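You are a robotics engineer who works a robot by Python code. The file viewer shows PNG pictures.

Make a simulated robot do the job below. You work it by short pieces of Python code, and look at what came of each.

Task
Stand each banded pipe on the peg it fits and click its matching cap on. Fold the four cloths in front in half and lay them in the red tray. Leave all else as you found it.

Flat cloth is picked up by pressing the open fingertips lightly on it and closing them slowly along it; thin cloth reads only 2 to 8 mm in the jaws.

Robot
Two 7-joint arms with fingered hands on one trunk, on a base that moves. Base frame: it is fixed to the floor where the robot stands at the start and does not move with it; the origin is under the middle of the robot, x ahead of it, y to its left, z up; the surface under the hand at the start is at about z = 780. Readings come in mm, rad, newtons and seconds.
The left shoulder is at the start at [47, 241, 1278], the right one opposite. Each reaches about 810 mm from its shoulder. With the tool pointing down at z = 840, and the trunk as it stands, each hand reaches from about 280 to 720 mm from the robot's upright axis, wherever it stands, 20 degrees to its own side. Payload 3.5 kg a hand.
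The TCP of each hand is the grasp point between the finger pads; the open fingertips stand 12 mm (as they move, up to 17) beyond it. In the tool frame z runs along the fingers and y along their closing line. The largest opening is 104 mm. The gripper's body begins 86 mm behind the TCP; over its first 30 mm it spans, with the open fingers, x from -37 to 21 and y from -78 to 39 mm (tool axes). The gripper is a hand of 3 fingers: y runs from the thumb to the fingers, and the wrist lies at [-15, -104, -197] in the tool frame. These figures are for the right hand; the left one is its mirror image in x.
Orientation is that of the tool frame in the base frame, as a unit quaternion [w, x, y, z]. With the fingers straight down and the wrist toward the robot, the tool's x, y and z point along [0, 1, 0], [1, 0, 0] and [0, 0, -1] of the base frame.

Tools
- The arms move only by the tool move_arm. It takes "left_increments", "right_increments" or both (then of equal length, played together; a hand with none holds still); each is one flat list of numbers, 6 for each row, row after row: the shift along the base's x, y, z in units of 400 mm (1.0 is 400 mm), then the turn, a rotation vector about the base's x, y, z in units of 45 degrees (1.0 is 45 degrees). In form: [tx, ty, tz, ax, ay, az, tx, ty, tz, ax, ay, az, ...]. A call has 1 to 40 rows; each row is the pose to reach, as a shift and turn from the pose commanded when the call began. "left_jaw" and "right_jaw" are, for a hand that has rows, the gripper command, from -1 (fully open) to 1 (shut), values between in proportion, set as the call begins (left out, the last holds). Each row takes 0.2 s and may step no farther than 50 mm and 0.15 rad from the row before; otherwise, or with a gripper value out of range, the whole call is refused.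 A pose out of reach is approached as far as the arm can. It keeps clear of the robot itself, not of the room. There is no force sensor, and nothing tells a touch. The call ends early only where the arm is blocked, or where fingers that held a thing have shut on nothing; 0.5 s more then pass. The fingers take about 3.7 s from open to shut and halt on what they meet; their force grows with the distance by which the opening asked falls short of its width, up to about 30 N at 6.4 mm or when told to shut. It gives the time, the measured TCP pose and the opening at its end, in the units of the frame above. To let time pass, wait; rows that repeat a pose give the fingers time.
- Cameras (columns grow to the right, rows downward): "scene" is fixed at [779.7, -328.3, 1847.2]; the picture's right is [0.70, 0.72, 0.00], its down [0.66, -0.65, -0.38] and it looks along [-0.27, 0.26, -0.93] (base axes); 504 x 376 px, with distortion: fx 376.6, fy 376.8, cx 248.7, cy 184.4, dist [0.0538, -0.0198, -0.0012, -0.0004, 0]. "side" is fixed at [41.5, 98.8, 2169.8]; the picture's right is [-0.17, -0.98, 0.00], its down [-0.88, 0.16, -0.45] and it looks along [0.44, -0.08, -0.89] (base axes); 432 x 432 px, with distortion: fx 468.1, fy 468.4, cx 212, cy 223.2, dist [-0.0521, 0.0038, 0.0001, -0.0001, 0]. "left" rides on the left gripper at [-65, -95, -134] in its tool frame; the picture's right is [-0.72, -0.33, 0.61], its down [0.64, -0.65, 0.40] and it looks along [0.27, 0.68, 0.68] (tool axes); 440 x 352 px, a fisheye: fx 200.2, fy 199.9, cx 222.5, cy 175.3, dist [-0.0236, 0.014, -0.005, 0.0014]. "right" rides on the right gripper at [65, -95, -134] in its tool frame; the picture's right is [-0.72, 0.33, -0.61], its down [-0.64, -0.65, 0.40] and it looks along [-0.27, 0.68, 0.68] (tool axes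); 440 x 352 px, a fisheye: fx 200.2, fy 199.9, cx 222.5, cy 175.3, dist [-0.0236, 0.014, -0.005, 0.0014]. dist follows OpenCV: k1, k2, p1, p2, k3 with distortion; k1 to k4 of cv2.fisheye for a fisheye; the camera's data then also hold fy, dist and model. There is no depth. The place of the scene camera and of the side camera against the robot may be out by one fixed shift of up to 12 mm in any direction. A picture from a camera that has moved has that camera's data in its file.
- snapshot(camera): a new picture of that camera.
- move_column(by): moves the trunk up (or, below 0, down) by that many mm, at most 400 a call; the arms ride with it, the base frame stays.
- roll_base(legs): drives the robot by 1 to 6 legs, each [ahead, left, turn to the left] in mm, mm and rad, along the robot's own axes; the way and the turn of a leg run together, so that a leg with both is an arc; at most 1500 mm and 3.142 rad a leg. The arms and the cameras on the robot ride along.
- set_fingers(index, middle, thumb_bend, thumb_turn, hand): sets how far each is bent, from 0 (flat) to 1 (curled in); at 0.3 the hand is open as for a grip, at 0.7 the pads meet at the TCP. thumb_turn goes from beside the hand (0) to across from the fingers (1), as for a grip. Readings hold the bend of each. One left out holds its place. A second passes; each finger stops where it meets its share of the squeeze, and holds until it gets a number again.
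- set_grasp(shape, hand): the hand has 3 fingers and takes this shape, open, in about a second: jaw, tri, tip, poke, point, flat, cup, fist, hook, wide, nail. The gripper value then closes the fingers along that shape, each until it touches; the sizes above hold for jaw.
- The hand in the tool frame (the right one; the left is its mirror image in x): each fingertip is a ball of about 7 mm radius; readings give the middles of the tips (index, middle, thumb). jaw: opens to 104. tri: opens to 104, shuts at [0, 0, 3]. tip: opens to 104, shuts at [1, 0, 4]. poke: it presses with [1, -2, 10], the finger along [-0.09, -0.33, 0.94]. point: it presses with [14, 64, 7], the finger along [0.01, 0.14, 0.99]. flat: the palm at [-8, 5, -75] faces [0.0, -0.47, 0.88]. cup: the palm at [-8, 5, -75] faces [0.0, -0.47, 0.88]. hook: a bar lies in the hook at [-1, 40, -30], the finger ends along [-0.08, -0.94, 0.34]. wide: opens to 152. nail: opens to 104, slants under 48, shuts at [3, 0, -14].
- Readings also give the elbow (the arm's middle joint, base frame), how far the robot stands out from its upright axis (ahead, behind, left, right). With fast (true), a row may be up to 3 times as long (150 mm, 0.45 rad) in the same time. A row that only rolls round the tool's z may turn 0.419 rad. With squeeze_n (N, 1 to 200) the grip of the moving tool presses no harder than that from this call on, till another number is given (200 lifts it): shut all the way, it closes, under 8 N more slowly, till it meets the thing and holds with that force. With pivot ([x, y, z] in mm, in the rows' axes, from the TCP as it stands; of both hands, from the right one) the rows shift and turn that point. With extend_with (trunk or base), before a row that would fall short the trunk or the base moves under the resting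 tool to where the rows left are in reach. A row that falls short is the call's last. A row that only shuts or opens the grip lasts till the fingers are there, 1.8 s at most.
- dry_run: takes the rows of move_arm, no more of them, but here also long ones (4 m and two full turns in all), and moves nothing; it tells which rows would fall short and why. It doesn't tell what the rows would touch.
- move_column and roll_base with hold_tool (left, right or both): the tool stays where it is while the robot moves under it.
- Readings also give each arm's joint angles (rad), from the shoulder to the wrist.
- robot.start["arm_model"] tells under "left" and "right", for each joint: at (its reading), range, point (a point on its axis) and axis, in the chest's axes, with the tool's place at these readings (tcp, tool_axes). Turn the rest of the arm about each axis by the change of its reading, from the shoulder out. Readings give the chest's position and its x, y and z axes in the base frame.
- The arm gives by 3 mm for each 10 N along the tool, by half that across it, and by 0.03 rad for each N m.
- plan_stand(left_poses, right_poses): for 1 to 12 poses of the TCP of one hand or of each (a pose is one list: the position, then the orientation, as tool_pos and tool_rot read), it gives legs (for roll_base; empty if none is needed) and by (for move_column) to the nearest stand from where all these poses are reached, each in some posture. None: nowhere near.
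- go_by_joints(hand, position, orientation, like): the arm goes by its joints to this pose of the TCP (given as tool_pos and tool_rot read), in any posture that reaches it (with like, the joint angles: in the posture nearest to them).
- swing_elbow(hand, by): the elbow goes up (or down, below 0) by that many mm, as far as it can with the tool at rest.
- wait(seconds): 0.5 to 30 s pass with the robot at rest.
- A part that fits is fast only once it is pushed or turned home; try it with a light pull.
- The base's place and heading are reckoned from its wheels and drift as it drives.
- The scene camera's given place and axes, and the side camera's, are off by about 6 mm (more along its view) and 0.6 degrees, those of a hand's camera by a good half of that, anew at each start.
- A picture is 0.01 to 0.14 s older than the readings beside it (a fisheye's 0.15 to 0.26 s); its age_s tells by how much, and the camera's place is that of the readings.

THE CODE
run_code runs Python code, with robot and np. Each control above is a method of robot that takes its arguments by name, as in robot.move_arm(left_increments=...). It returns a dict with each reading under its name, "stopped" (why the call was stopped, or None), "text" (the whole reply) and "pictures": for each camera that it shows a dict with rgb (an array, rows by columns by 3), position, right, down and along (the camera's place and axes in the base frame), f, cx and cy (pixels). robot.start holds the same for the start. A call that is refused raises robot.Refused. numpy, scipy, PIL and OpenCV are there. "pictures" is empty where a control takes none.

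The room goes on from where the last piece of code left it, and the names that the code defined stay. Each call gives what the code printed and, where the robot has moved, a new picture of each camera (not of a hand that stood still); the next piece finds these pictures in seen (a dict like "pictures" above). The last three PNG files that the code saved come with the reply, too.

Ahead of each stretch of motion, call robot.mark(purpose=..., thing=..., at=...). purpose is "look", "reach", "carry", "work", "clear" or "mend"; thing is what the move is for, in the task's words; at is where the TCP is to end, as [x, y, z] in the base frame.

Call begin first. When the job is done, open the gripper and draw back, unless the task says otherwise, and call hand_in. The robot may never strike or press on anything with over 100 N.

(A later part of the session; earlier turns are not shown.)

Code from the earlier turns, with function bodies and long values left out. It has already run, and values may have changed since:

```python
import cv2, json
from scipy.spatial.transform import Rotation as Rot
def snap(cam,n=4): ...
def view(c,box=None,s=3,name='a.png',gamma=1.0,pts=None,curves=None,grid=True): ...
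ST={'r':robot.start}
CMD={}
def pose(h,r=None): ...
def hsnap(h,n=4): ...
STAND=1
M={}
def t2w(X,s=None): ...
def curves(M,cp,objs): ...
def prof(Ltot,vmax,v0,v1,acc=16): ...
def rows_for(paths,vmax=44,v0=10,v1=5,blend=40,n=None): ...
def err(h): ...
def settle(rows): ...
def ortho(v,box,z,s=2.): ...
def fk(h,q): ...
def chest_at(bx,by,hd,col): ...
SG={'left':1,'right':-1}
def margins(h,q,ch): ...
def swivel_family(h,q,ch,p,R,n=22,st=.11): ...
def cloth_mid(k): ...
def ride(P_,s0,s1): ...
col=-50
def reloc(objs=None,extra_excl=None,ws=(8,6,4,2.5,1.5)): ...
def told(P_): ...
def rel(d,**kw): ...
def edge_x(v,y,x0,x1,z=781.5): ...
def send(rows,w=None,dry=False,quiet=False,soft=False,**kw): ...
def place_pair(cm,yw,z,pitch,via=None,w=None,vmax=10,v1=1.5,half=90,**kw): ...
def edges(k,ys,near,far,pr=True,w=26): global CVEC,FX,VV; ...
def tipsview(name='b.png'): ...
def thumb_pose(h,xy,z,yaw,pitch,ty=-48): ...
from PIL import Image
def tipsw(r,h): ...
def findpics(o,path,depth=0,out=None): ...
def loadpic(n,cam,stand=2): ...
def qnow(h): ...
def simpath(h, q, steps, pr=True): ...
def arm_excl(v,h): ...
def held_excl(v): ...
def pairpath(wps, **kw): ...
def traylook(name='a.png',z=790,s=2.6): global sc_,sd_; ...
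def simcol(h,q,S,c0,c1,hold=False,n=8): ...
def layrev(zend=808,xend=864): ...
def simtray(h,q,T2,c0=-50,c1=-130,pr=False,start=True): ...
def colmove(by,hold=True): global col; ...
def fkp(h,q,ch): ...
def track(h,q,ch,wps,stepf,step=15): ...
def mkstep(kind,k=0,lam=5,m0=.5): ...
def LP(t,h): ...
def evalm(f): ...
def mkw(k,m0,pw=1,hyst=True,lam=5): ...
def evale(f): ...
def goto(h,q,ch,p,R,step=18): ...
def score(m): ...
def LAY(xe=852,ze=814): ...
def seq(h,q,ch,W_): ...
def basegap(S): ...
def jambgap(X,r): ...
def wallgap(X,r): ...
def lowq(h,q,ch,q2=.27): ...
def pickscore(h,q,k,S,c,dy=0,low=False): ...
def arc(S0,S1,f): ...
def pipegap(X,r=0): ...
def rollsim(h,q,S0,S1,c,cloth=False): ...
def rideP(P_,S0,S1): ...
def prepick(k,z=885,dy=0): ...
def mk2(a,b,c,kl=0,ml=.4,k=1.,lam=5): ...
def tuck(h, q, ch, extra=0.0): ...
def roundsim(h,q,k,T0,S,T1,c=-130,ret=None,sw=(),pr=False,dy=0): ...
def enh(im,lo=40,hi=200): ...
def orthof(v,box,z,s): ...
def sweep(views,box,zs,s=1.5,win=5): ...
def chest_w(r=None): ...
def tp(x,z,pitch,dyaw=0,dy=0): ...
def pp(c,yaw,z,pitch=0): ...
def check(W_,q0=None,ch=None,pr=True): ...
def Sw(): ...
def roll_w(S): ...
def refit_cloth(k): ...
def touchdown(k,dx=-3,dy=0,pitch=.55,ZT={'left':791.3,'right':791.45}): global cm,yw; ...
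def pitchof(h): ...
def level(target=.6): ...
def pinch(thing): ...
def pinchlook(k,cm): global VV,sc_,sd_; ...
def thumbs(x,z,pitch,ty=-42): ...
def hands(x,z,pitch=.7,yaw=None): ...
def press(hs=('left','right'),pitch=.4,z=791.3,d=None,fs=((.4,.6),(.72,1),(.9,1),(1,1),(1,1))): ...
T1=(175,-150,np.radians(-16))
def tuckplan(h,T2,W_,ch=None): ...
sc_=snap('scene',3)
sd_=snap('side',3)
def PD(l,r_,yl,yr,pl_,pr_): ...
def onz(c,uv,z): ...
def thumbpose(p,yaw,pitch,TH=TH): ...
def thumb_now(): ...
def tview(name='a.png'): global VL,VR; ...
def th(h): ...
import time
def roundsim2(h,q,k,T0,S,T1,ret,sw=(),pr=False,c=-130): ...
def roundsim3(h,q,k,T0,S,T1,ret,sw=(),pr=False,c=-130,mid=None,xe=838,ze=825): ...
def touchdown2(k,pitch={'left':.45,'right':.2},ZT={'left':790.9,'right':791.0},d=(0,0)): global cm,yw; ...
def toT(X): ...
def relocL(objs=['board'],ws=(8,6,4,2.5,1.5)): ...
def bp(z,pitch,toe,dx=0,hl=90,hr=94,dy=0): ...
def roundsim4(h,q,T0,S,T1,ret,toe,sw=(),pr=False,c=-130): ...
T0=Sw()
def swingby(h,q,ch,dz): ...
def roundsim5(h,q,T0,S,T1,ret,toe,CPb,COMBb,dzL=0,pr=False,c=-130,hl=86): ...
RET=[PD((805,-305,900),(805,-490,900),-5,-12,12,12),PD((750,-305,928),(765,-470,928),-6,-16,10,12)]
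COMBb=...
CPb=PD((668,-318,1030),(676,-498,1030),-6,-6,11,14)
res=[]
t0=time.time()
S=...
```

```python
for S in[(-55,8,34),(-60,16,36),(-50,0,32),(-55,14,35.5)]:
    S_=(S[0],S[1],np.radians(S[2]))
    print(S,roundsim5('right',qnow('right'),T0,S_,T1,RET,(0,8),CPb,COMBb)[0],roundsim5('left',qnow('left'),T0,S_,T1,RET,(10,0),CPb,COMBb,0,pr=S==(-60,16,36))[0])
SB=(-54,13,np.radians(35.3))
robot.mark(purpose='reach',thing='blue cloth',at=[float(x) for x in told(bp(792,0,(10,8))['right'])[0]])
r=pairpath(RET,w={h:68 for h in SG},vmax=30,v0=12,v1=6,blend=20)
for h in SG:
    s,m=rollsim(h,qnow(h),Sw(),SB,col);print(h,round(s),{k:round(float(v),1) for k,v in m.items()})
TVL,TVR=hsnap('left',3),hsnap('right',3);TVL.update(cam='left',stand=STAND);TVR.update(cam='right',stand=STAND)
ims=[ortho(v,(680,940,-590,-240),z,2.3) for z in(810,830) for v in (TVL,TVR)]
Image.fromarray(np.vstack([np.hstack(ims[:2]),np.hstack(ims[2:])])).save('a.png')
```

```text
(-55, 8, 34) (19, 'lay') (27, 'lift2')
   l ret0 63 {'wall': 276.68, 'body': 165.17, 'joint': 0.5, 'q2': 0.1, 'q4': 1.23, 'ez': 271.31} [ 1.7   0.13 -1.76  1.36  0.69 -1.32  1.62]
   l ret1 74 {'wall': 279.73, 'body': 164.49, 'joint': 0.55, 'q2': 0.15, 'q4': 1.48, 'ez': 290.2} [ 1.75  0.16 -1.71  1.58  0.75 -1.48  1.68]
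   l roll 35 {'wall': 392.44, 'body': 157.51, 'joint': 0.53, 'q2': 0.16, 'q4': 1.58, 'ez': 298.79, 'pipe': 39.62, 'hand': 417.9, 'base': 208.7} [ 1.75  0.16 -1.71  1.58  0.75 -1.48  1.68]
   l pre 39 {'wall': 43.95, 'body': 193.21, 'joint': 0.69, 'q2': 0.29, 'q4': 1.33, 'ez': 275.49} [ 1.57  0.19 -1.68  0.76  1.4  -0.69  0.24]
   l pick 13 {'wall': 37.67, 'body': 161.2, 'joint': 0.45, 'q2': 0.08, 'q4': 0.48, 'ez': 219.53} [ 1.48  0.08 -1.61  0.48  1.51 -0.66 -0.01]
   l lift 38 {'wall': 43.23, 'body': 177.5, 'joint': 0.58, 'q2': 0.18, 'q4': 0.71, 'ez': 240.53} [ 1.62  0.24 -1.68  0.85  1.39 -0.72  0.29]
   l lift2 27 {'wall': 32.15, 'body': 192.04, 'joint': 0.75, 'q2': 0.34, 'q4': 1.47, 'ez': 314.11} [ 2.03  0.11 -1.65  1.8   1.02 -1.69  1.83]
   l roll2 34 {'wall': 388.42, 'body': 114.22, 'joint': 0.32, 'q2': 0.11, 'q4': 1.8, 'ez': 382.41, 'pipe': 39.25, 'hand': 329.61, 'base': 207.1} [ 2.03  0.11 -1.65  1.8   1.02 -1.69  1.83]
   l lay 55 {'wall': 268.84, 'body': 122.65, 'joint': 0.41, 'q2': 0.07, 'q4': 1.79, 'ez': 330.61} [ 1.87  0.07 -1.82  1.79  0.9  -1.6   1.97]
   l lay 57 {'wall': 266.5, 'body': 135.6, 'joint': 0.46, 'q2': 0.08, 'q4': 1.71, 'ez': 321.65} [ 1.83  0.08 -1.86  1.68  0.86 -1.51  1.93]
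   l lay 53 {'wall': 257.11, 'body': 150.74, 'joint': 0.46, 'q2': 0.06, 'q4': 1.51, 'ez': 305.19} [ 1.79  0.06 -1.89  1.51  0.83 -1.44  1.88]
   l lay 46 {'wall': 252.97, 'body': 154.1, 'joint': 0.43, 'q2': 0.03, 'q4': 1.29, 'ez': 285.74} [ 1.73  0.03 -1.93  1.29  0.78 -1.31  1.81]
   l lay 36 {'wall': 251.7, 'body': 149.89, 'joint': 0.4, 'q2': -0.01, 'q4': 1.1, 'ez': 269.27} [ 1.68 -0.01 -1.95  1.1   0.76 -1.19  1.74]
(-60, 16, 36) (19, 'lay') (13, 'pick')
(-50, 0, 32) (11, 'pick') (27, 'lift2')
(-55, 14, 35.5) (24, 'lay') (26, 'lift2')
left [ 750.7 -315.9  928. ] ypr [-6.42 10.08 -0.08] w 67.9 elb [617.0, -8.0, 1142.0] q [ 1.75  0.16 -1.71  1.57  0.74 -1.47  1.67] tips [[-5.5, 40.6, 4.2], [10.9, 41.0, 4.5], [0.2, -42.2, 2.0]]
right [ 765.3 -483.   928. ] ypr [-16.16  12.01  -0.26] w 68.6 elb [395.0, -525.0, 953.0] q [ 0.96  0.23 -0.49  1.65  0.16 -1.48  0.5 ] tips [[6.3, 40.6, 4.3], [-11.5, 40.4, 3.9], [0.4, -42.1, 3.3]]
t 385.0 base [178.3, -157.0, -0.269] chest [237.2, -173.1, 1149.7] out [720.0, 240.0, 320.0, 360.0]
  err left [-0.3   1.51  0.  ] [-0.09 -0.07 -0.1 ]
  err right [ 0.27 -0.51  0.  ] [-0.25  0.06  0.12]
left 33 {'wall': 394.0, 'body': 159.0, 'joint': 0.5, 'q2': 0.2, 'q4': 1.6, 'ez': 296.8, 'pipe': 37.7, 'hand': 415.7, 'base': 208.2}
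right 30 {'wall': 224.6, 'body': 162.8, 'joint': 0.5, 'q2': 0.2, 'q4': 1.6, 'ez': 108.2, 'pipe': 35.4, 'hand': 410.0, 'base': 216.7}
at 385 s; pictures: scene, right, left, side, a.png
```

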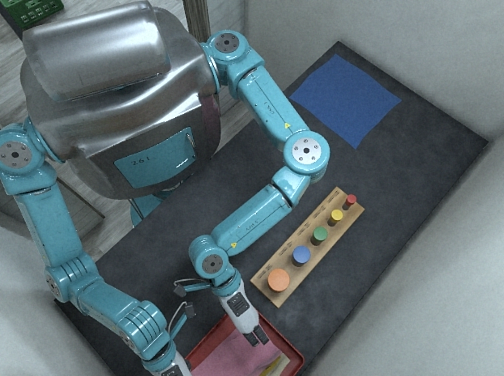

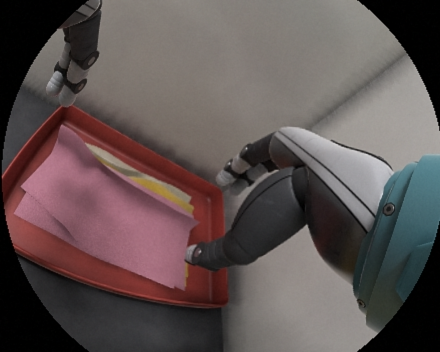

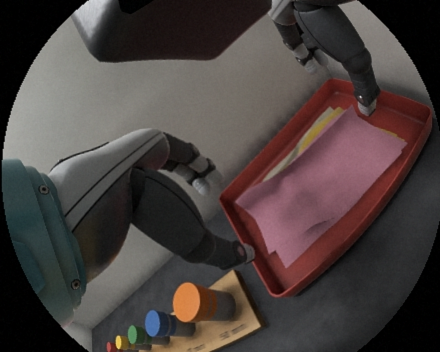

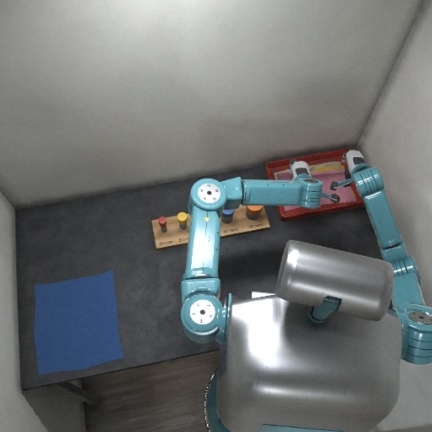

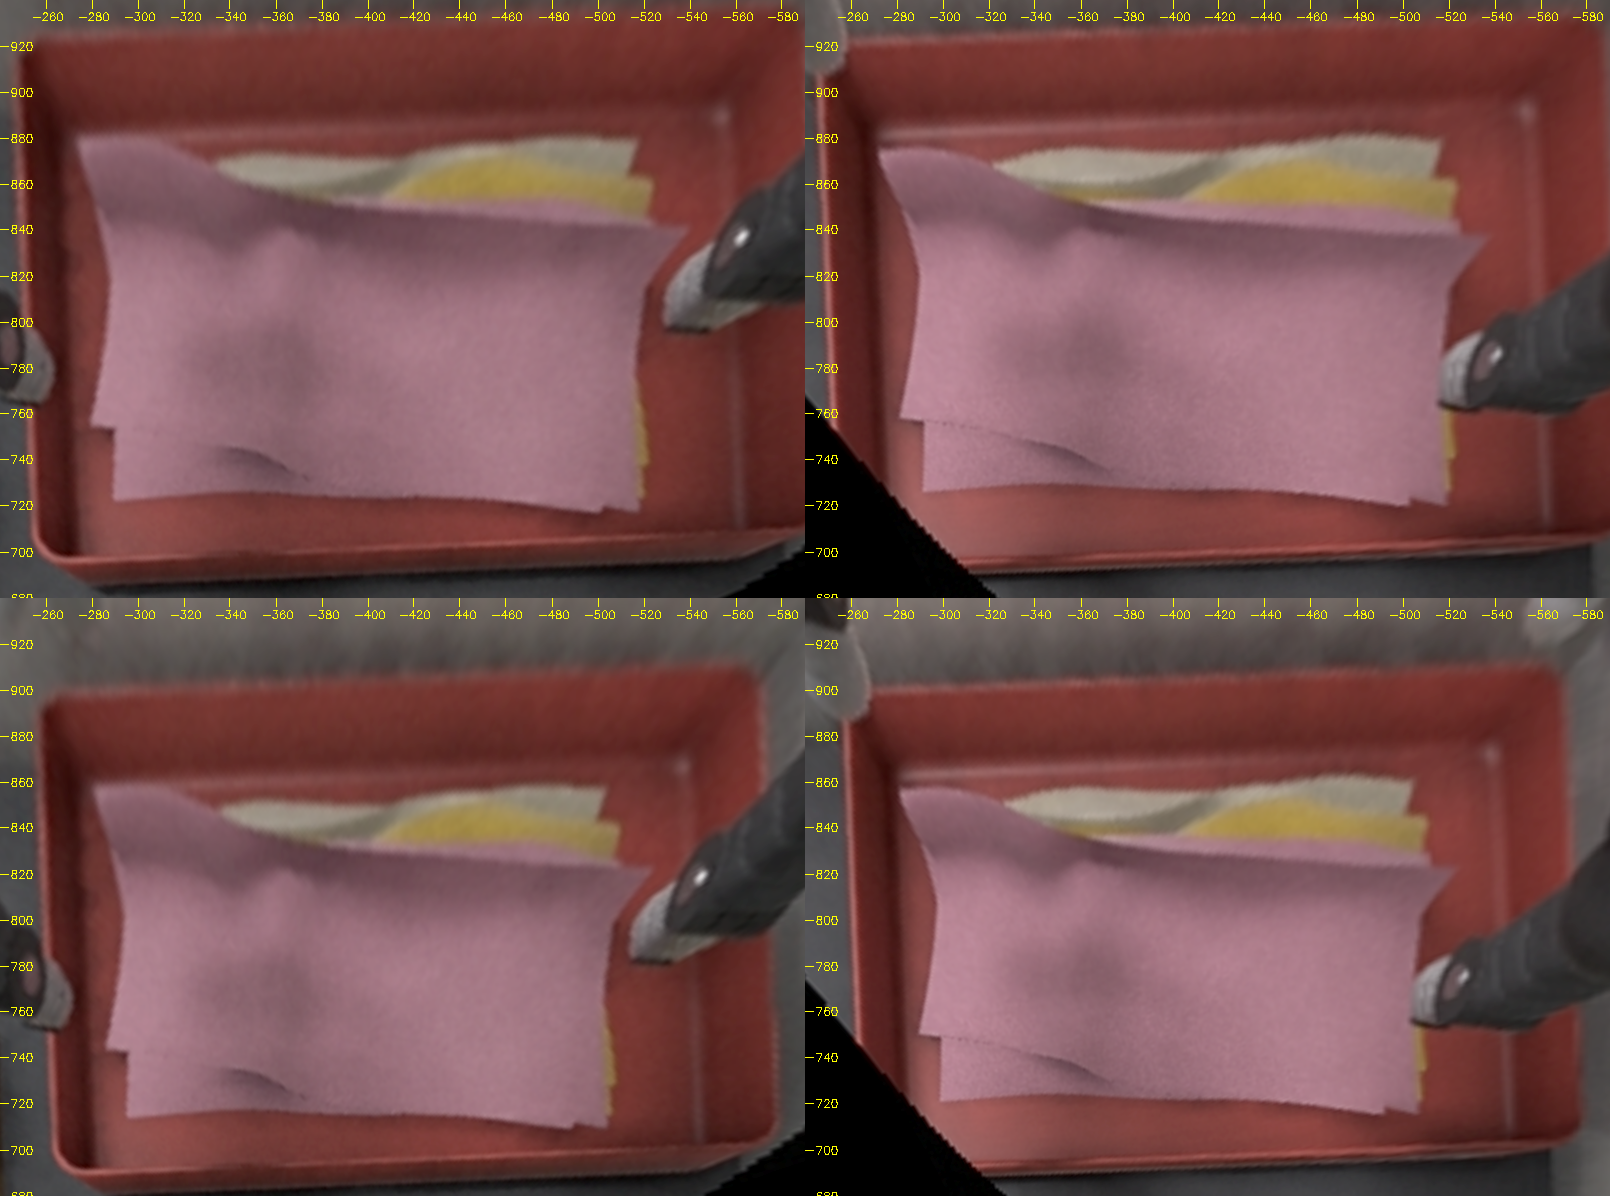

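```python
r=roll_w(SB)
out=reloc(['board','Kb'])
print(Sw(),np.degrees(Sw()[2]),[ (h,t2w(pose(h)[0]).round(1)) for h in SG])
for h in SG: print(h,margins(h,qnow(h),chest_w()))
```

```text
leg [-205.26  205.32    0.88]
left [436.6 341.  927.8] ypr [42.8  10.06 -0.11] w 67.9 elb [116.0, 440.0, 1141.0] q [ 1.74  0.16 -1.71  1.57  0.74 -1.47  1.67] tips [[-5.5, 40.6, 4.2], [10.9, 41.0, 4.5], [0.2, -42.2, 2.0]]
right [571.9 243.2 928.5] ypr [32.95 12.02  0.  ] w 68.6 elb [363.0, -65.0, 953.0] q [ 0.96  0.23 -0.49  1.65  0.16 -1.48  0.51] tips [[6.3, 40.6, 4.3], [-11.5, 40.4, 3.9], [0.4, -42.1, 3.3]]
t 387.9 base [-62.0, 9.2, 0.592] chest [-7.2, 45.1, 1149.7] out [720.0, 240.0, 320.0, 360.0]
median res px [0.16, 0.12]
median res px [0.11, 0.06]
drift [-1.05 23.75 22.64] [0.86 0.67 0.  ] [array([ 0.31, -0.  ,  0.22]), array([-0.31,  0.09, -0.01])]
(-63.05833212699164, 15.693493852404718, 0.6122729066770348) 35.080653462801415 [('left', array([427.9, 358.7, 927.8])), ('right', array([565.4, 264. , 928.5]))]
left {'wall': np.float64(44.55801282325777), 'body': np.float64(158.99424024746025), 'joint': np.float64(0.53413), 'q2': np.float64(0.159), 'q4': np.float64(1.566), 'ez': np.float64(296.1748433109285)}
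right {'wall': np.float64(338.5556108014082), 'body': np.float64(162.6601219736241), 'joint': np.float64(0.53013), 'q2': np.float64(0.232), 'q4': np.float64(1.648), 'ez': np.float64(107.83065809070763)}
at 388 s; pictures: scene, right, left, side, a.png
```

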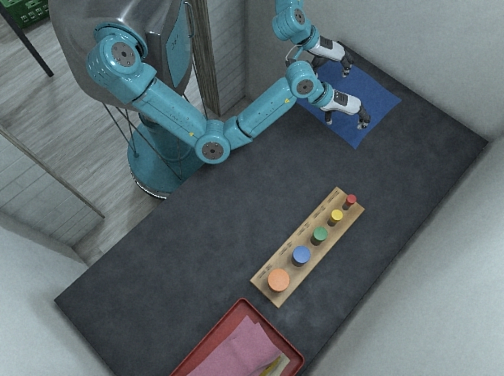

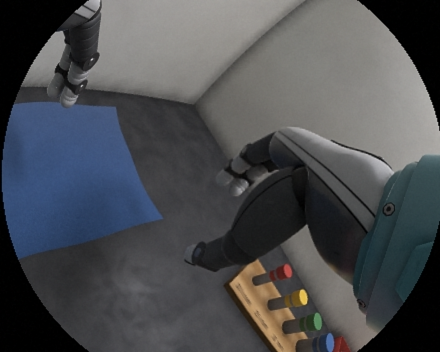

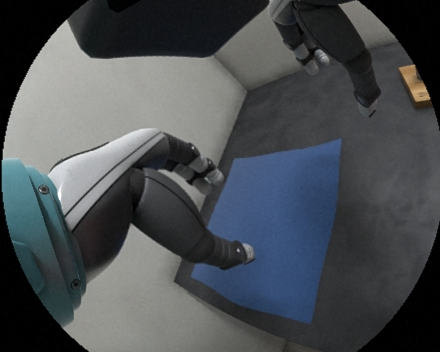

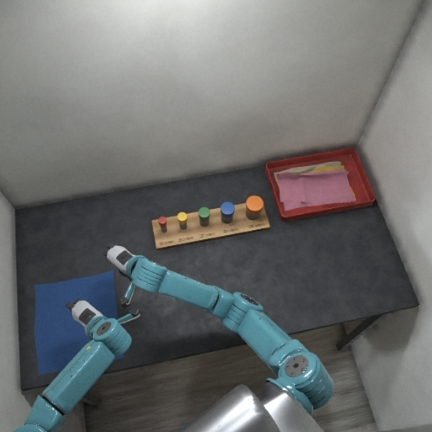

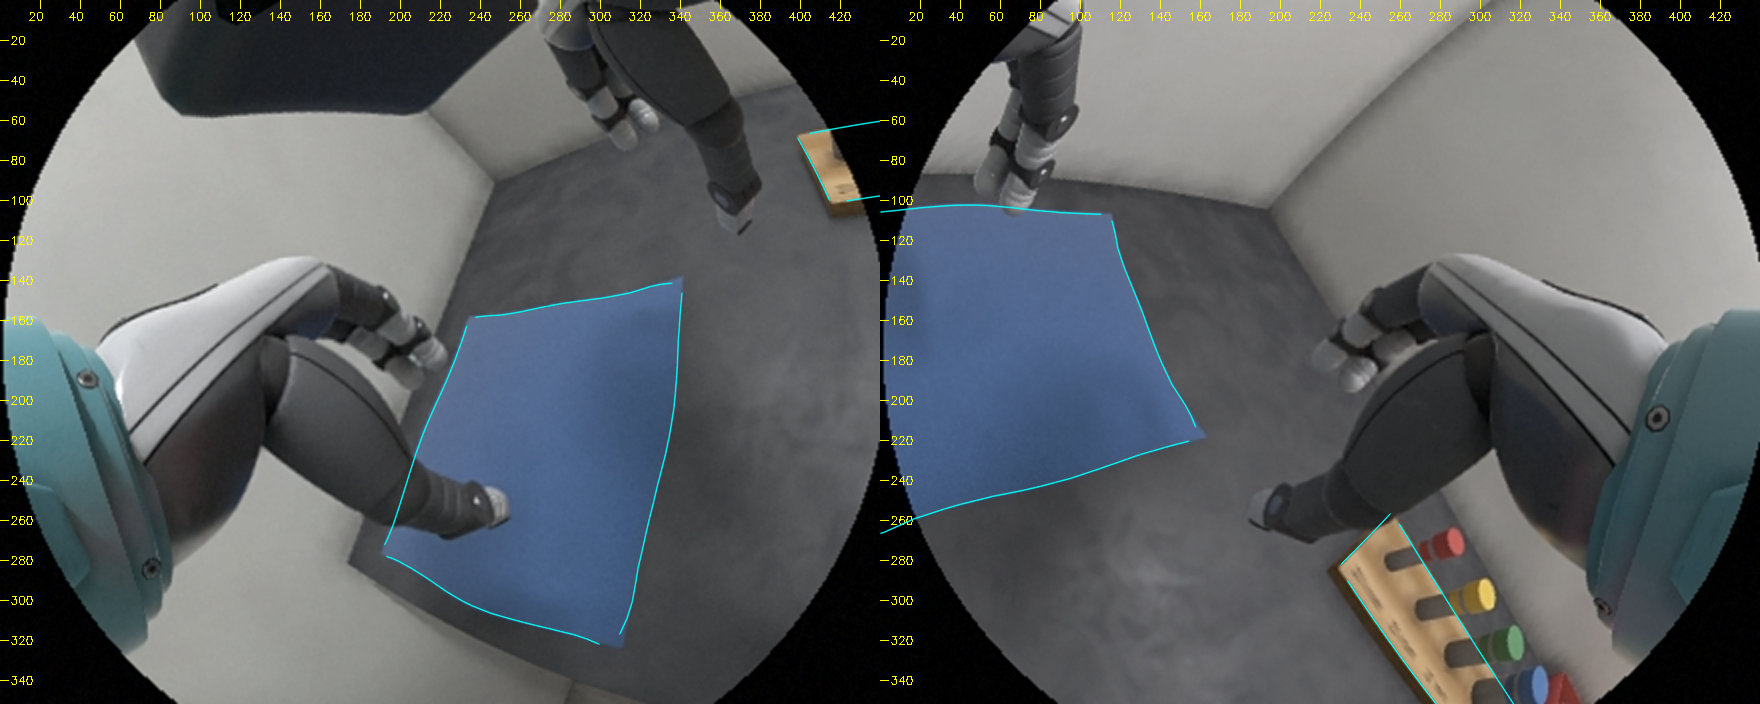

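```python
def camgap(Ws):
    P0={h:(t2w(CMD[h][0]),Rot.from_euler('z',M['d%d'%STAND][2])*CMD[h][1]) for h in SG};o=[]
    for A,B in zip([P0]+Ws[:-1],Ws):
        g=[]
        for f in np.linspace(0,1,8):
            c=[]
            for h in SG:
                R=Rot.from_rotvec(f*(B[h][1]*A[h][1].inv()).as_rotvec())*A[h][1];c.append(A[h][0]+f*(B[h][0]-A[h][0])+R.apply([-65*SG[h],-95,-134]))
            g.append(round(np.linalg.norm(c[0]-c[1])))
        o.append(g)
    return o
for toe,hl,hr in(((10,8),86,96),((6,6),88,96),((3,4),86,96),((0,0),86,96)):
    Wd=[bp(838,1,toe,dy=-14,hl=hl,hr=hr),bp(806,.4,toe,hl=hl,hr=hr),bp(792,.4,toe,hl=hl,hr=hr),bp(860,2,toe,dy=-10,hl=hl,hr=hr),rideP(CPb,T1,Sw())]
    print(toe,hl,camgap(Wd));s,q_=check(Wd[:3]);s,q_=check(Wd[3:],q_)
```

```text
(10, 8) 86 [[44, 33, 23, 15, 17, 27, 40, 54], [54, 54, 54, 54, 54, 54, 54, 54], [54, 54, 54, 54, 54, 54, 54, 54], [54, 54, 54, 54, 54, 54, 54, 54], [54, 45, 37, 33, 32, 36, 43, 53]]
  chk left 19 {'wall': 37.89, 'body': 166.71, 'joint': 0.49, 'q2': 0.12, 'q4': 0.52, 'ez': 219.24} q [ 1.48  0.12 -1.61  0.52  1.48 -0.65  0.02]
  chk right 37 {'wall': 246.26, 'body': 127.46, 'joint': 0.4, 'q2': -0.0, 'q4': 1.19, 'ez': 126.87} q [ 1.09  0.01 -1.01  1.16  0.11 -1.54  1.31]
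  chk left 27 {'wall': 31.6, 'body': 196.58, 'joint': 0.76, 'q2': 0.36, 'q4': 1.45, 'ez': 308.68} q [ 2.01  0.11 -1.64  1.8   1.01 -1.7   1.82]
  chk right 52 {'wall': 251.6, 'body': 142.25, 'joint': 0.38, 'q2': 0.06, 'q4': 1.27, 'ez': 141.4} q [ 1.27  0.78 -0.78  2.05  0.77 -1.48  0.76]
(6, 6) 88 [[44, 34, 25, 19, 21, 29, 42, 56], [56, 56, 56, 56, 56, 56, 56, 56], [56, 56, 56, 56, 56, 56, 56, 56], [56, 56, 56, 56, 56, 56, 56, 56], [56, 47, 40, 35, 34, 37, 44, 53]]
  chk left 4 {'wall': 28.42, 'body': 161.63, 'joint': 0.39, 'q2': 0.08, 'q4': 0.43, 'ez': 217.78} q [ 1.47  0.08 -1.56  0.43  1.59 -0.67 -0.2 ]
  chk right 36 {'wall': 242.64, 'body': 127.53, 'joint': 0.39, 'q2': -0.01, 'q4': 1.17, 'ez': 129.98} q [ 1.1   0.   -1.03  1.14  0.12 -1.56  1.35]
  chk left 24 {'wall': 29.49, 'body': 198.26, 'joint': 0.77, 'q2': 0.37, 'q4': 1.45, 'ez': 311.4} q [ 2.03  0.11 -1.65  1.8   1.02 -1.69  1.83]
  chk right 50 {'wall': 247.89, 'body': 141.9, 'joint': 0.36, 'q2': 0.05, 'q4': 1.25, 'ez': 144.43} q [ 1.29  0.8  -0.81  2.05  0.78 -1.47  0.78]
(3, 4) 86 [[44, 35, 27, 21, 21, 29, 41, 55], [55, 55, 55, 54, 54, 54, 54, 54], [54, 54, 54, 54, 54, 54, 54, 54], [54, 54, 55, 55, 55, 55, 55, 55], [55, 45, 39, 35, 35, 38, 44, 53]]
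  chk left -6 {'wall': 24.84, 'body': 157.7, 'joint': 0.33, 'q2': 0.06, 'q4': 0.36, 'ez': 217.46} q [ 1.46  0.06 -1.53  0.36  1.65 -0.69 -0.34]
  chk right 33 {'wall': 238.99, 'body': 126.69, 'joint': 0.38, 'q2': -0.02, 'q4': 1.15, 'ez': 132.25} q [ 1.11 -0.01 -1.04  1.12  0.12 -1.57  1.38]
  chk left 24 {'wall': 28.55, 'body': 198.9, 'joint': 0.77, 'q2': 0.38, 'q4': 1.45, 'ez': 312.91} q [ 2.04  0.11 -1.66  1.8   1.03 -1.68  1.84]
  chk right 47 {'wall': 244.14, 'body': 141.07, 'joint': 0.35, 'q2': 0.04, 'q4': 1.23, 'ez': 146.93} q [ 1.3   0.81 -0.83  2.05  0.79 -1.45  0.79]
(0, 0) 86 [[44, 36, 29, 24, 23, 28, 39, 52], [52, 52, 52, 52, 52, 52, 52, 52], [52, 52, 52, 52, 52, 52, 52, 52], [52, 52, 52, 52, 52, 52, 52, 52], [52, 43, 37, 34, 35, 38, 44, 53]]
  chk left -30 {'wall': 19.87, 'body': 147.16, 'joint': 0.16, 'q2': -0.01, 'q4': 0.2, 'ez': 219.24} q [ 1.46 -0.01 -1.46  0.2   1.74 -0.72 -0.56]
  chk right 29 {'wall': 231.61, 'body': 126.51, 'joint': 0.37, 'q2': -0.03, 'q4': 1.11, 'ez': 138.94} q [ 1.13 -0.03 -1.07  1.08  0.14 -1.59  1.46]
  chk left -440 {'wall': 44.56, 'body': 25.32, 'joint': -1.44, 'q2': -0.88, 'q4': -1.4, 'ez': 486.92} q [ 2.9  -0.86  0.2  -1.4  -0.07 -0.48  1.05]
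  chk right 43 {'wall': 236.58, 'body': 140.12, 'joint': 0.32, 'q2': 0.02, 'q4': 1.19, 'ez': 153.47} q [ 1.35  0.83 -0.89  2.05  0.81 -1.42  0.82]
at 388 s; pictures: none, as the robot has not moved
```

```python
S0=Sw()
for dS in[(0,0,0),(15,0,0),(22,-5,0),(25,-8,-1),(15,0,-1.5),(10,0,-2.5)]:
    S=(S0[0]+dS[0],S0[1]+dS[1],S0[2]+np.radians(dS[2]));ch=chest_at(*S,col)
    for toe,hl,hr in(((2,2),83,99),((4,4),83,99)):
        Wd=[bp(838,1,toe,dy=-14,hl=hl,hr=hr),bp(792,.4,toe,hl=hl,hr=hr),bp(860,2,toe,dy=-14,hl=hl,hr=hr),rideP(CPb,T1,S)]
        o=[]
        for h in SG:
            q=qnow(h);oo=[]
            for P_ in Wd: q,s,m=goto(h,q,ch,*P_[h]);oo.append((round(s),round(m['wall']),round(float(q[3]),2)))
            o.append(oo)
        print(dS,toe,'L',o[0],'R',[x[0] for x in o[1]])
```

```text
(0, 0, 0) (2, 2) L [(35, 40, 0.74), (-2, 26, 0.39), (28, 33, 0.82), (24, 29, 1.8)] R [38, 35, 49, 60]
(0, 0, 0) (4, 4) L [(36, 41, 0.76), (7, 30, 0.45), (32, 37, 0.84), (25, 30, 1.8)] R [39, 37, 51, 64]
(15, 0, 0) (2, 2) L [(29, 34, 0.89), (21, 26, 0.66), (28, 33, 0.96), (18, 23, 1.8)] R [37, 35, 48, 52]
(15, 0, 0) (4, 4) L [(29, 34, 0.91), (25, 30, 0.69), (32, 37, 0.97), (18, 23, 1.8)] R [38, 37, 50, 56]
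(22, -5, 0) (2, 2) L [(30, 35, 0.93), (21, 26, 0.71), (28, 33, 0.99), (19, 24, 1.8)] R [33, 32, 45, 51]
(22, -5, 0) (4, 4) L [(31, 36, 0.94), (25, 30, 0.73), (32, 37, 1.01), (20, 25, 1.8)] R [34, 34, 47, 55]
(25, -8, -1) (2, 2) L [(29, 34, 0.98), (21, 26, 0.77), (28, 33, 1.04), (18, 23, 1.8)] R [27, 24, 38, 56]
(25, -8, -1) (4, 4) L [(30, 35, 0.99), (25, 30, 0.8), (30, 35, 1.05), (18, 23, 1.8)] R [29, 27, 40, 60]
(15, 0, -1.5) (2, 2) L [(25, 30, 0.95), (21, 26, 0.74), (27, 32, 1.01), (14, 19, 1.8)] R [30, 27, 41, 59]
(15, 0, -1.5) (4, 4) L [(26, 31, 0.97), (25, 30, 0.77), (27, 32, 1.03), (14, 19, 1.8)] R [31, 30, 43, 63]
(10, 0, -2.5) (2, 2) L [(26, 31, 0.95), (21, 26, 0.74), (27, 32, 1.01), (14, 19, 1.8)] R [26, 22, 36, 67]
(10, 0, -2.5) (4, 4) L [(26, 31, 0.97), (25, 30, 0.77), (27, 32, 1.03), (14, 19, 1.8)] R [28, 25, 39, 71]
at 388 s; pictures: none, as the robot has not moved
```

```python
TOE=(4.5,4.5);BK=dict(hl=82,hr=100)
def rowgap(rows):
    g=[]
    for i in range(len(rows['left'])):
        c=[CMD[h][0]+rows[h][i,:3]+(Rot.from_rotvec(rows[h][i,3:])*CMD[h][1]).apply([-65*SG[h],-95,-134]) for h in SG];g.append(round(np.linalg.norm(c[0]-c[1])))
    return g
Wd=[PD((440,425,898),(562,258,908),30,29,7,9),PD((460,480,858),(512,288,862),14,16,3,4),bp(826,.8,TOE,dy=-7,**BK),bp(806,.45,TOE,**BK)]
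print(camgap(Wd));print(check(Wd+[bp(792,.45,TOE,**BK)])[0])
rows=rows_for({h:[told(P_[h]) for P_ in Wd] for h in SG},34,10,4,20,None);print(rowgap(rows))
print(pairpath(Wd+[bp(792,.45,TOE,**BK)],vmax=34,v0=10,v1=4,blend=20,dry=True))
```

```text
[[44, 43, 44, 47, 53, 60, 68, 76], [76, 74, 72, 71, 71, 71, 71, 73], [73, 69, 66, 63, 60, 57, 55, 53], [53, 53, 53, 53, 53, 53, 53, 53]]
  chk left 10 {'wall': 31.64, 'body': 163.64, 'joint': 0.43, 'q2': 0.1, 'q4': 0.46, 'ez': 217.67} q [ 1.47  0.1  -1.57  0.46  1.59 -0.67 -0.2 ]
  chk right 36 {'wall': 251.0, 'body': 125.01, 'joint': 0.33, 'q2': -0.01, 'q4': 1.27, 'ez': 122.55} q [ 1.1   0.01 -1.04  1.15  0.12 -1.58  1.38]
9.585854140735982
[44, 48, 47, 44, 42, 41, 44, 50, 53, 53]
every row is in reach
at 388 s; pictures: scene, side
```

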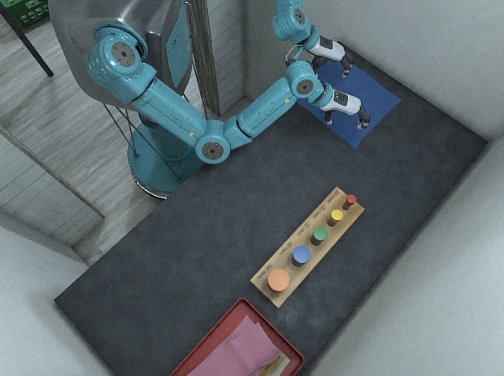

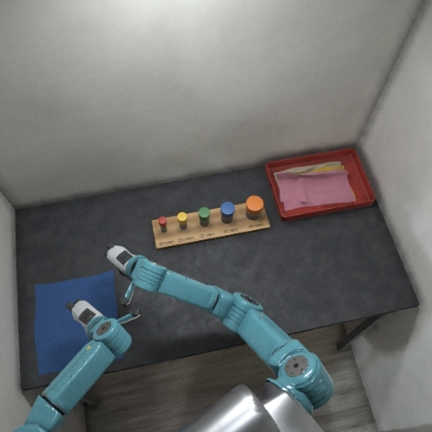

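```python
def syncrows(Ws,vmax=34,v0=10,v1=4,sm=14):
    X=[np.zeros(12)]
    for P_ in Ws:
        x=[]
        for h in SG:
            p,R=told(P_[h]);x+=list(p-CMD[h][0])+list((R*CMD[h][1].inv()).as_rotvec())
        X.append(np.array(x))
    X=np.array(X);D=np.diff(X,axis=0);L=np.max([np.linalg.norm(D[:,i:i+3],axis=1)*k for i,k in((0,1),(3,330),(6,1),(9,330))],0);s=np.r_[0,np.cumsum(L)]
    sp,tp_=prof(s[-1],vmax,v0,v1);N=int(np.ceil(tp_[-1]));ss=np.interp(np.arange(1,N+1)/N*tp_[-1],tp_,sp);Y=[]
    for u in ss:
        w=min(sm,u,s[-1]-u);uu=u+np.linspace(-w,w,9);Y.append([np.interp(uu,s,X[:,j]).mean() for j in range(12)])
    Y=np.array(Y);return {'left':Y[:,:6],'right':Y[:,6:]}
print(list(SG))
rows=syncrows(Wd);print(rowgap(rows))
if min(rowgap(rows))>=42:
    r=send(settle(rows))
    EE={h:err(h).copy() for h in SG}
    for h in SG: print(h,pitchof(h),t2w(tipsw(r,h)[3]).round(1).tolist(),margins(h,qnow(h),chest_w()))
    refit_cloth('b')
```

```text
['left', 'right']
[43, 53, 72, 72, 71, 70, 61, 55, 53, 53]
left [481.5 496.  806.3] ypr [4.94 0.57 0.06] w 67.9 elb [112.0, 429.0, 1069.0] q [ 1.49  0.13 -1.56  0.55  1.53 -0.69 -0.13] tips [[-5.5, 40.6, 4.2], [10.9, 41.0, 4.5], [0.2, -42.2, 2.0]]
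right [481.2 314.  805.9] ypr [4.94 0.42 0.23] w 68.6 elb [324.0, 17.0, 964.0] q [ 1.04 -0.04 -0.89  1.19 -0.   -1.61  1.27] tips [[6.3, 40.6, 4.3], [-11.5, 40.4, 3.9], [0.4, -42.1, 3.3]]
t 391.0 base [-62.3, 9.3, 0.592] chest [-7.1, 45.1, 1149.7] out [790.0, 240.0, 310.0, 300.0]
  err left [0.77 0.25 0.3 ] [ 0.07 -0.11  0.24]
  err right [-0.18  0.25 -0.1 ] [0.22 0.05 0.24]
left 0.5701200869649335 [[510.3, 513.6, 802.5], [508.9, 530.0, 802.2], [427.3, 510.3, 803.9]] {'wall': np.float64(32.49039707632437), 'body': np.float64(169.64125294441874), 'joint': np.float64(0.51009), 'q2': np.float64(0.133), 'q4': np.float64(0.545), 'ez': np.float64(224.24903701302037)}
right 0.4152161798150647 [[512.8, 343.4, 801.9], [514.5, 325.7, 802.2], [431.2, 328.5, 802.3]] {'wall': np.float64(244.93591350899766), 'body': np.float64(118.46706974738896), 'joint': np.float64(0.36643000000000003), 'q2': np.float64(-0.035), 'q4': np.float64(1.19), 'ez': np.float64(118.80532934733208)}
median res px [0.11, 0.07]
[[ 1.24  1.18]
 [ 1.88  0.38]
 [ 2.24  0.11]
 [ 1.17 -1.36]] (array([472.29, 432.51]), np.float64(1.5271723893604876))
at 391 s; pictures: scene, right, left, side, a.png
```

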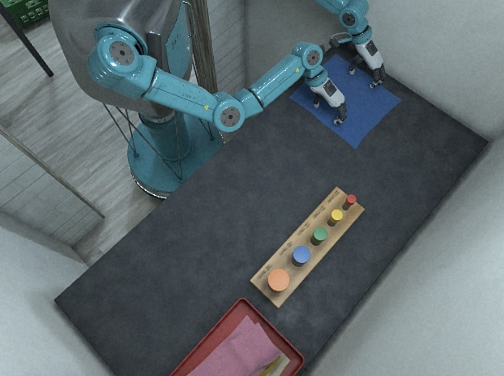

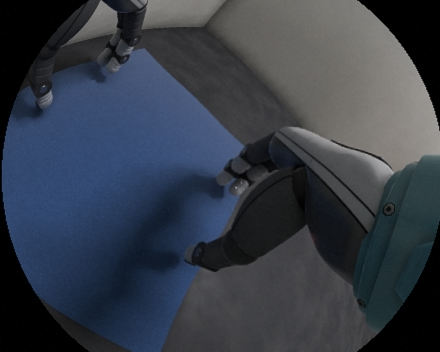

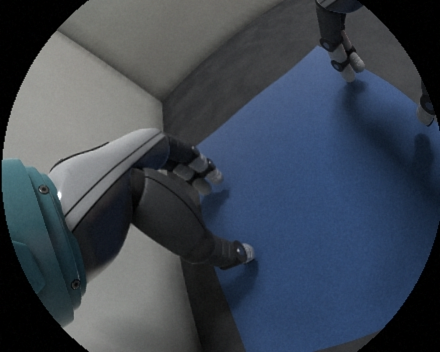

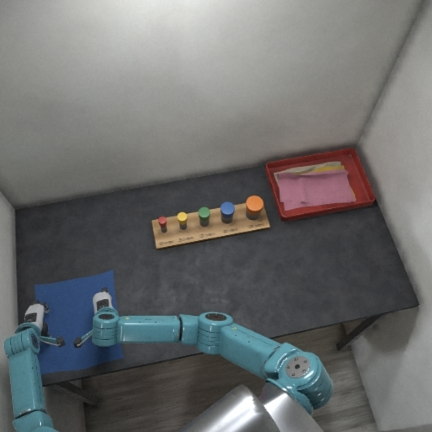

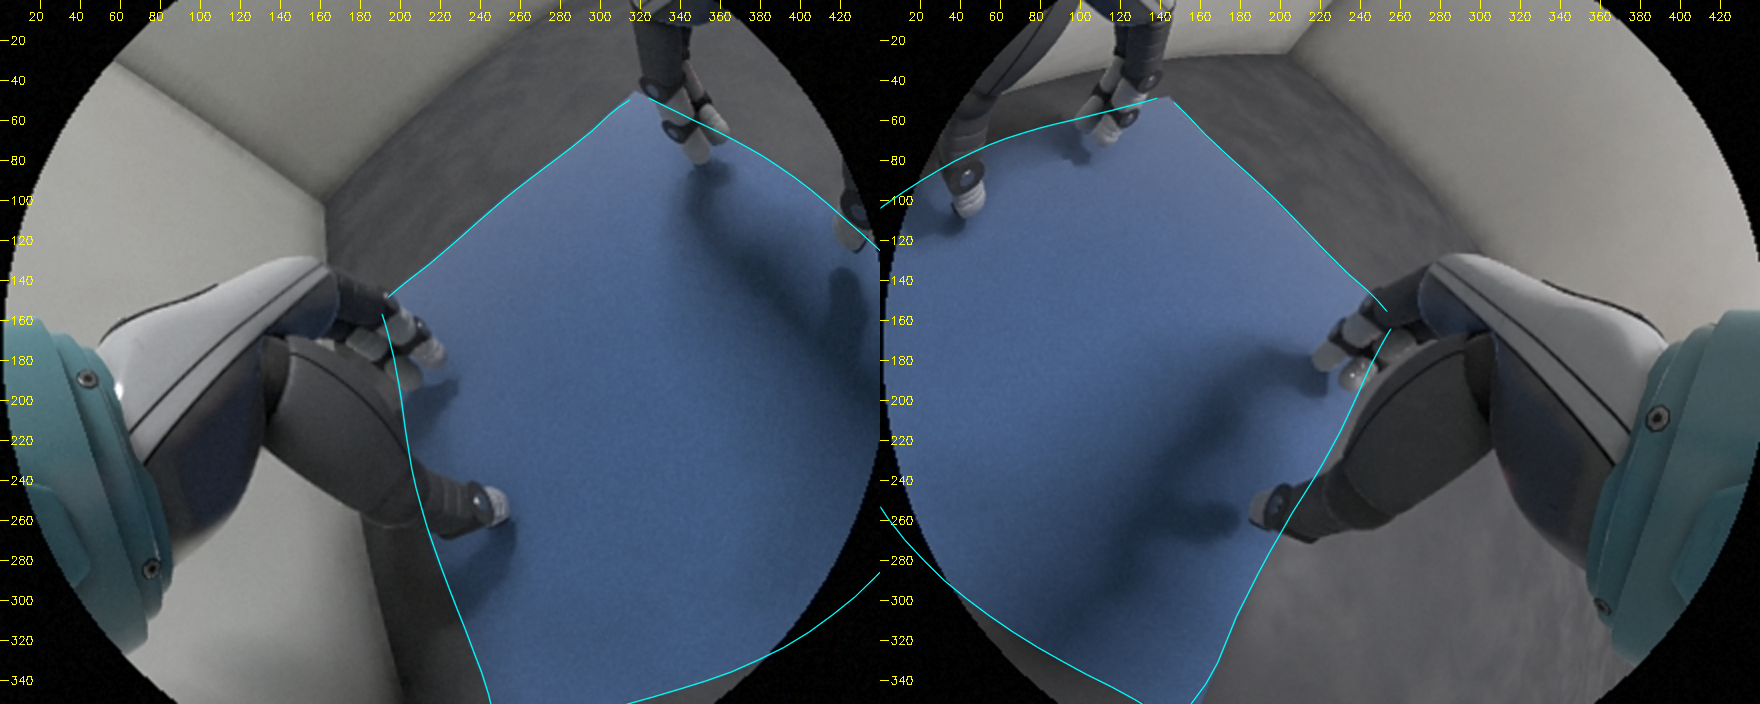

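```python
cm,yw=cloth_mid('b');rows={}
for h,pt,z in(('left',.42,791.4),('right',.45,791.5)):
    pe=(pose(h)[1]*CMD[h][1].inv()).as_rotvec()*.7
    P_=told(bp(z,pt,TOE,dx=.5,**BK)[h]);d_=P_[0]-EE[h]-CMD[h][0];rv=(P_[1]*CMD[h][1].inv()).as_rotvec()-pe*[1,1,0]
    rows[h]=np.array([np.r_[d_[:2]*g,d_[2]*f,rv*g] for f,g in ((.3,.45),(.58,.85),(.78,1),(.9,1),(.96,1),(1,1),(1,1))])
r=send(rows)
for h in SG: print(h,'give',err(h)-EE[h],pitchof(h),t2w(tipsw(r,h)[3]).round(1).tolist())
VV={h:hsnap(h,3) for h in SG}
Image.fromarray(np.hstack([view(VV['left'],(320,25,440,135),7,None,.7),view(VV['right'],(20,20,140,130),7,None,.7)])).save('a.png')
```

```text
left [482.7 495.2 792.1] ypr [4.94 0.57 0.06] w 67.9 elb [120.0, 414.0, 1061.0] q [ 1.46  0.08 -1.53  0.43  1.57 -0.67 -0.22] tips [[-5.5, 40.6, 4.2], [10.9, 41.0, 4.5], [0.2, -42.2, 2.0]]
right [483.7 313.5 792.3] ypr [4.94 0.42 0.23] w 68.8 elb [329.0, 14.0, 967.0] q [ 1.06 -0.01 -0.95  1.15  0.05 -1.57  1.32] tips [[6.3, 40.6, 4.3], [-11.5, 40.4, 3.9], [0.4, -42.1, 3.3]]
t 392.7 base [-62.3, 9.3, 0.592] chest [-7.3, 45.0, 1149.7] out [790.0, 240.0, 300.0, 300.0]
  err left [ 0.65 -0.32  1.  ] [ 0.12 -0.23  0.21]
  err right [-0.03 -0.02  0.7 ] [0.38 0.09 0.21]
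left give [-0.12 -0.57  0.7 ] 0.5701200869649335 [[511.5, 512.9, 788.3], [510.1, 529.2, 788.0], [428.6, 509.5, 789.7]]
right give [ 0.15 -0.28  0.8 ] 0.4152161798150647 [[515.3, 343.0, 788.3], [517.0, 325.2, 788.6], [433.7, 328.1, 788.7]]
at 393 s; pictures: scene, right, left, side, a.png
```

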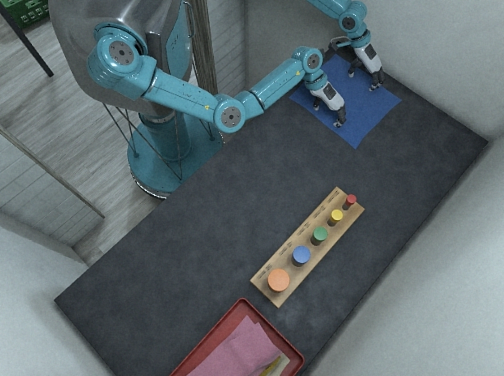

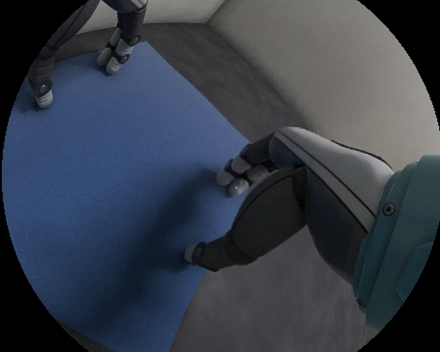

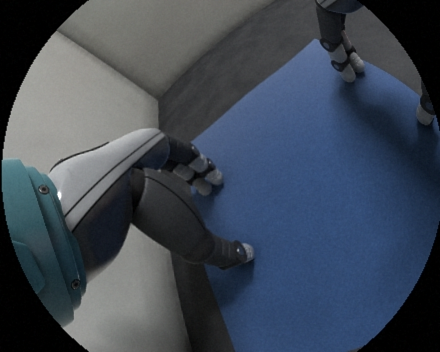

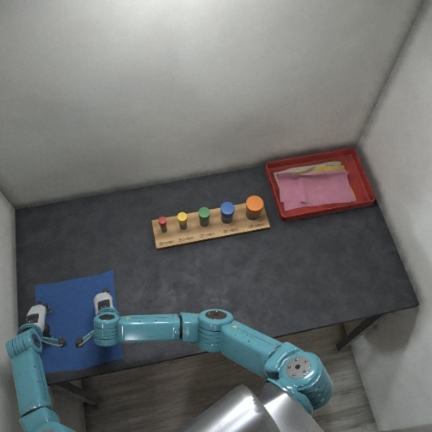

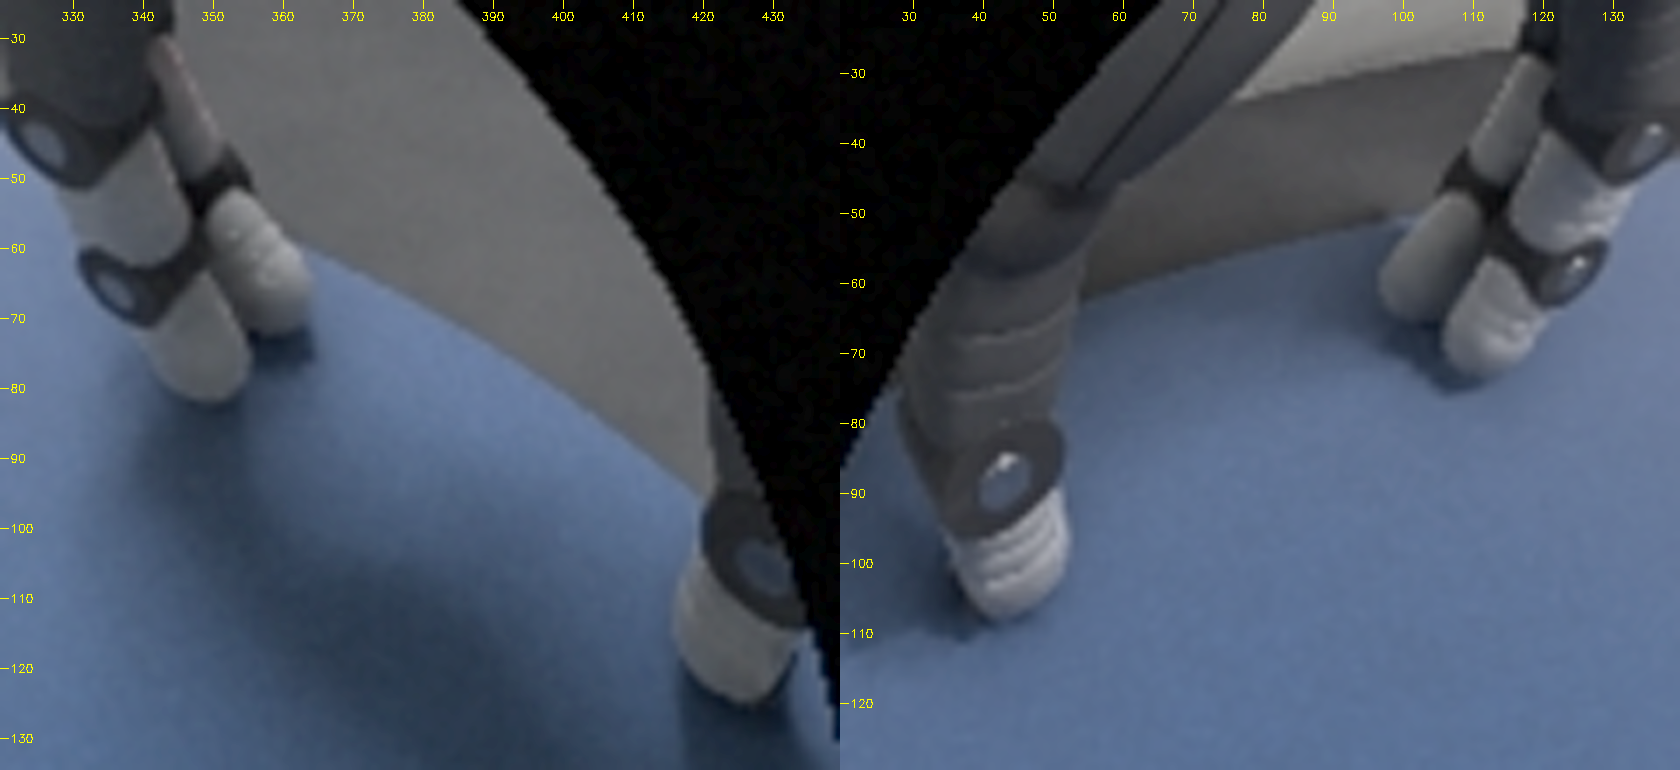

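```python
r=pinch('blue cloth')
def pinchlook2(k,cm):
    global VV,sc_,sd_
    VV={h:hsnap(h,3) for h in SG}
    for h in SG: VV[h].update(cam=h,stand=STAND)
    Image.fromarray(np.hstack([view(VV['left'],(320,25,440,135),7,None,.65),view(VV['right'],(20,20,140,130),7,None,.65)])).save('a.png')
    sc_=snap('scene',3);sc_.update(cam='scene',stand=0);sd_=snap('side',3);sd_.update(cam='side',stand=0)
    box=(cm[0]-160,cm[0]+160,cm[1]-150,cm[1]+150);ims=[]
    for v in (sd_,VV['left'],VV['right']):
        im=ortho(v,box,781.5,2)
        for X in curves(M,np.zeros(3),['K'+k]).values(): cv2.polylines(im,[np.c_[(box[3]-X[:,1])*2,(box[1]-X[:,0])*2].round().astype(np.int32)],False,(0,255,255),1)
        for h in SG:
            for X in t2w(tipsw(ST['r'],h)[3]): cv2.circle(im,(int((box[3]-X[1])*2),int((box[1]-X[0])*2)),3,(255,0,0),-1)
        ims.append(im)
    Image.fromarray(np.hstack(ims)).save('b.png')
    for h in SG: print(h,t2w(tipsw(ST['r'],h)[3]).round(1).tolist())
pinchlook2('b',cm)
```

```text
left [482.4 495.4 793.5] ypr [4.94 0.49 0.14] w 2.0 elb [120.0, 413.0, 1062.0] q [ 1.46  0.08 -1.53  0.43  1.57 -0.68 -0.22] tips [[-6.6, 2.9, 4.0], [10.0, 4.0, 3.0], [0.2, -13.3, 3.8]]
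right [484.  313.9 794. ] ypr [ 4.7   0.49 -0.02] w 0.0 elb [329.0, 16.0, 968.0] q [ 1.06 -0.02 -0.95  1.14  0.04 -1.58  1.32] tips [[6.3, 2.1, 3.3], [-11.1, 1.5, 2.5], [0.2, -12.9, 3.1]]
t 396.4 base [-62.3, 9.3, 0.592] chest [-7.7, 44.7, 1149.8] out [770.0, 240.0, 300.0, 300.0]
  err left [ 0.35 -0.12  2.4 ] [ 0.19 -0.14  0.21]
  err right [0.27 0.38 2.4 ] [ 0.14  0.   -0.03]
left [[473.8, 507.9, 789.5], [473.1, 524.5, 790.6], [457.0, 512.9, 789.6]]
right [[477.4, 339.2, 790.7], [478.6, 321.8, 791.5], [463.1, 331.5, 790.8]]
at 397 s; pictures: scene, right, left, side, a.png, b.png
```

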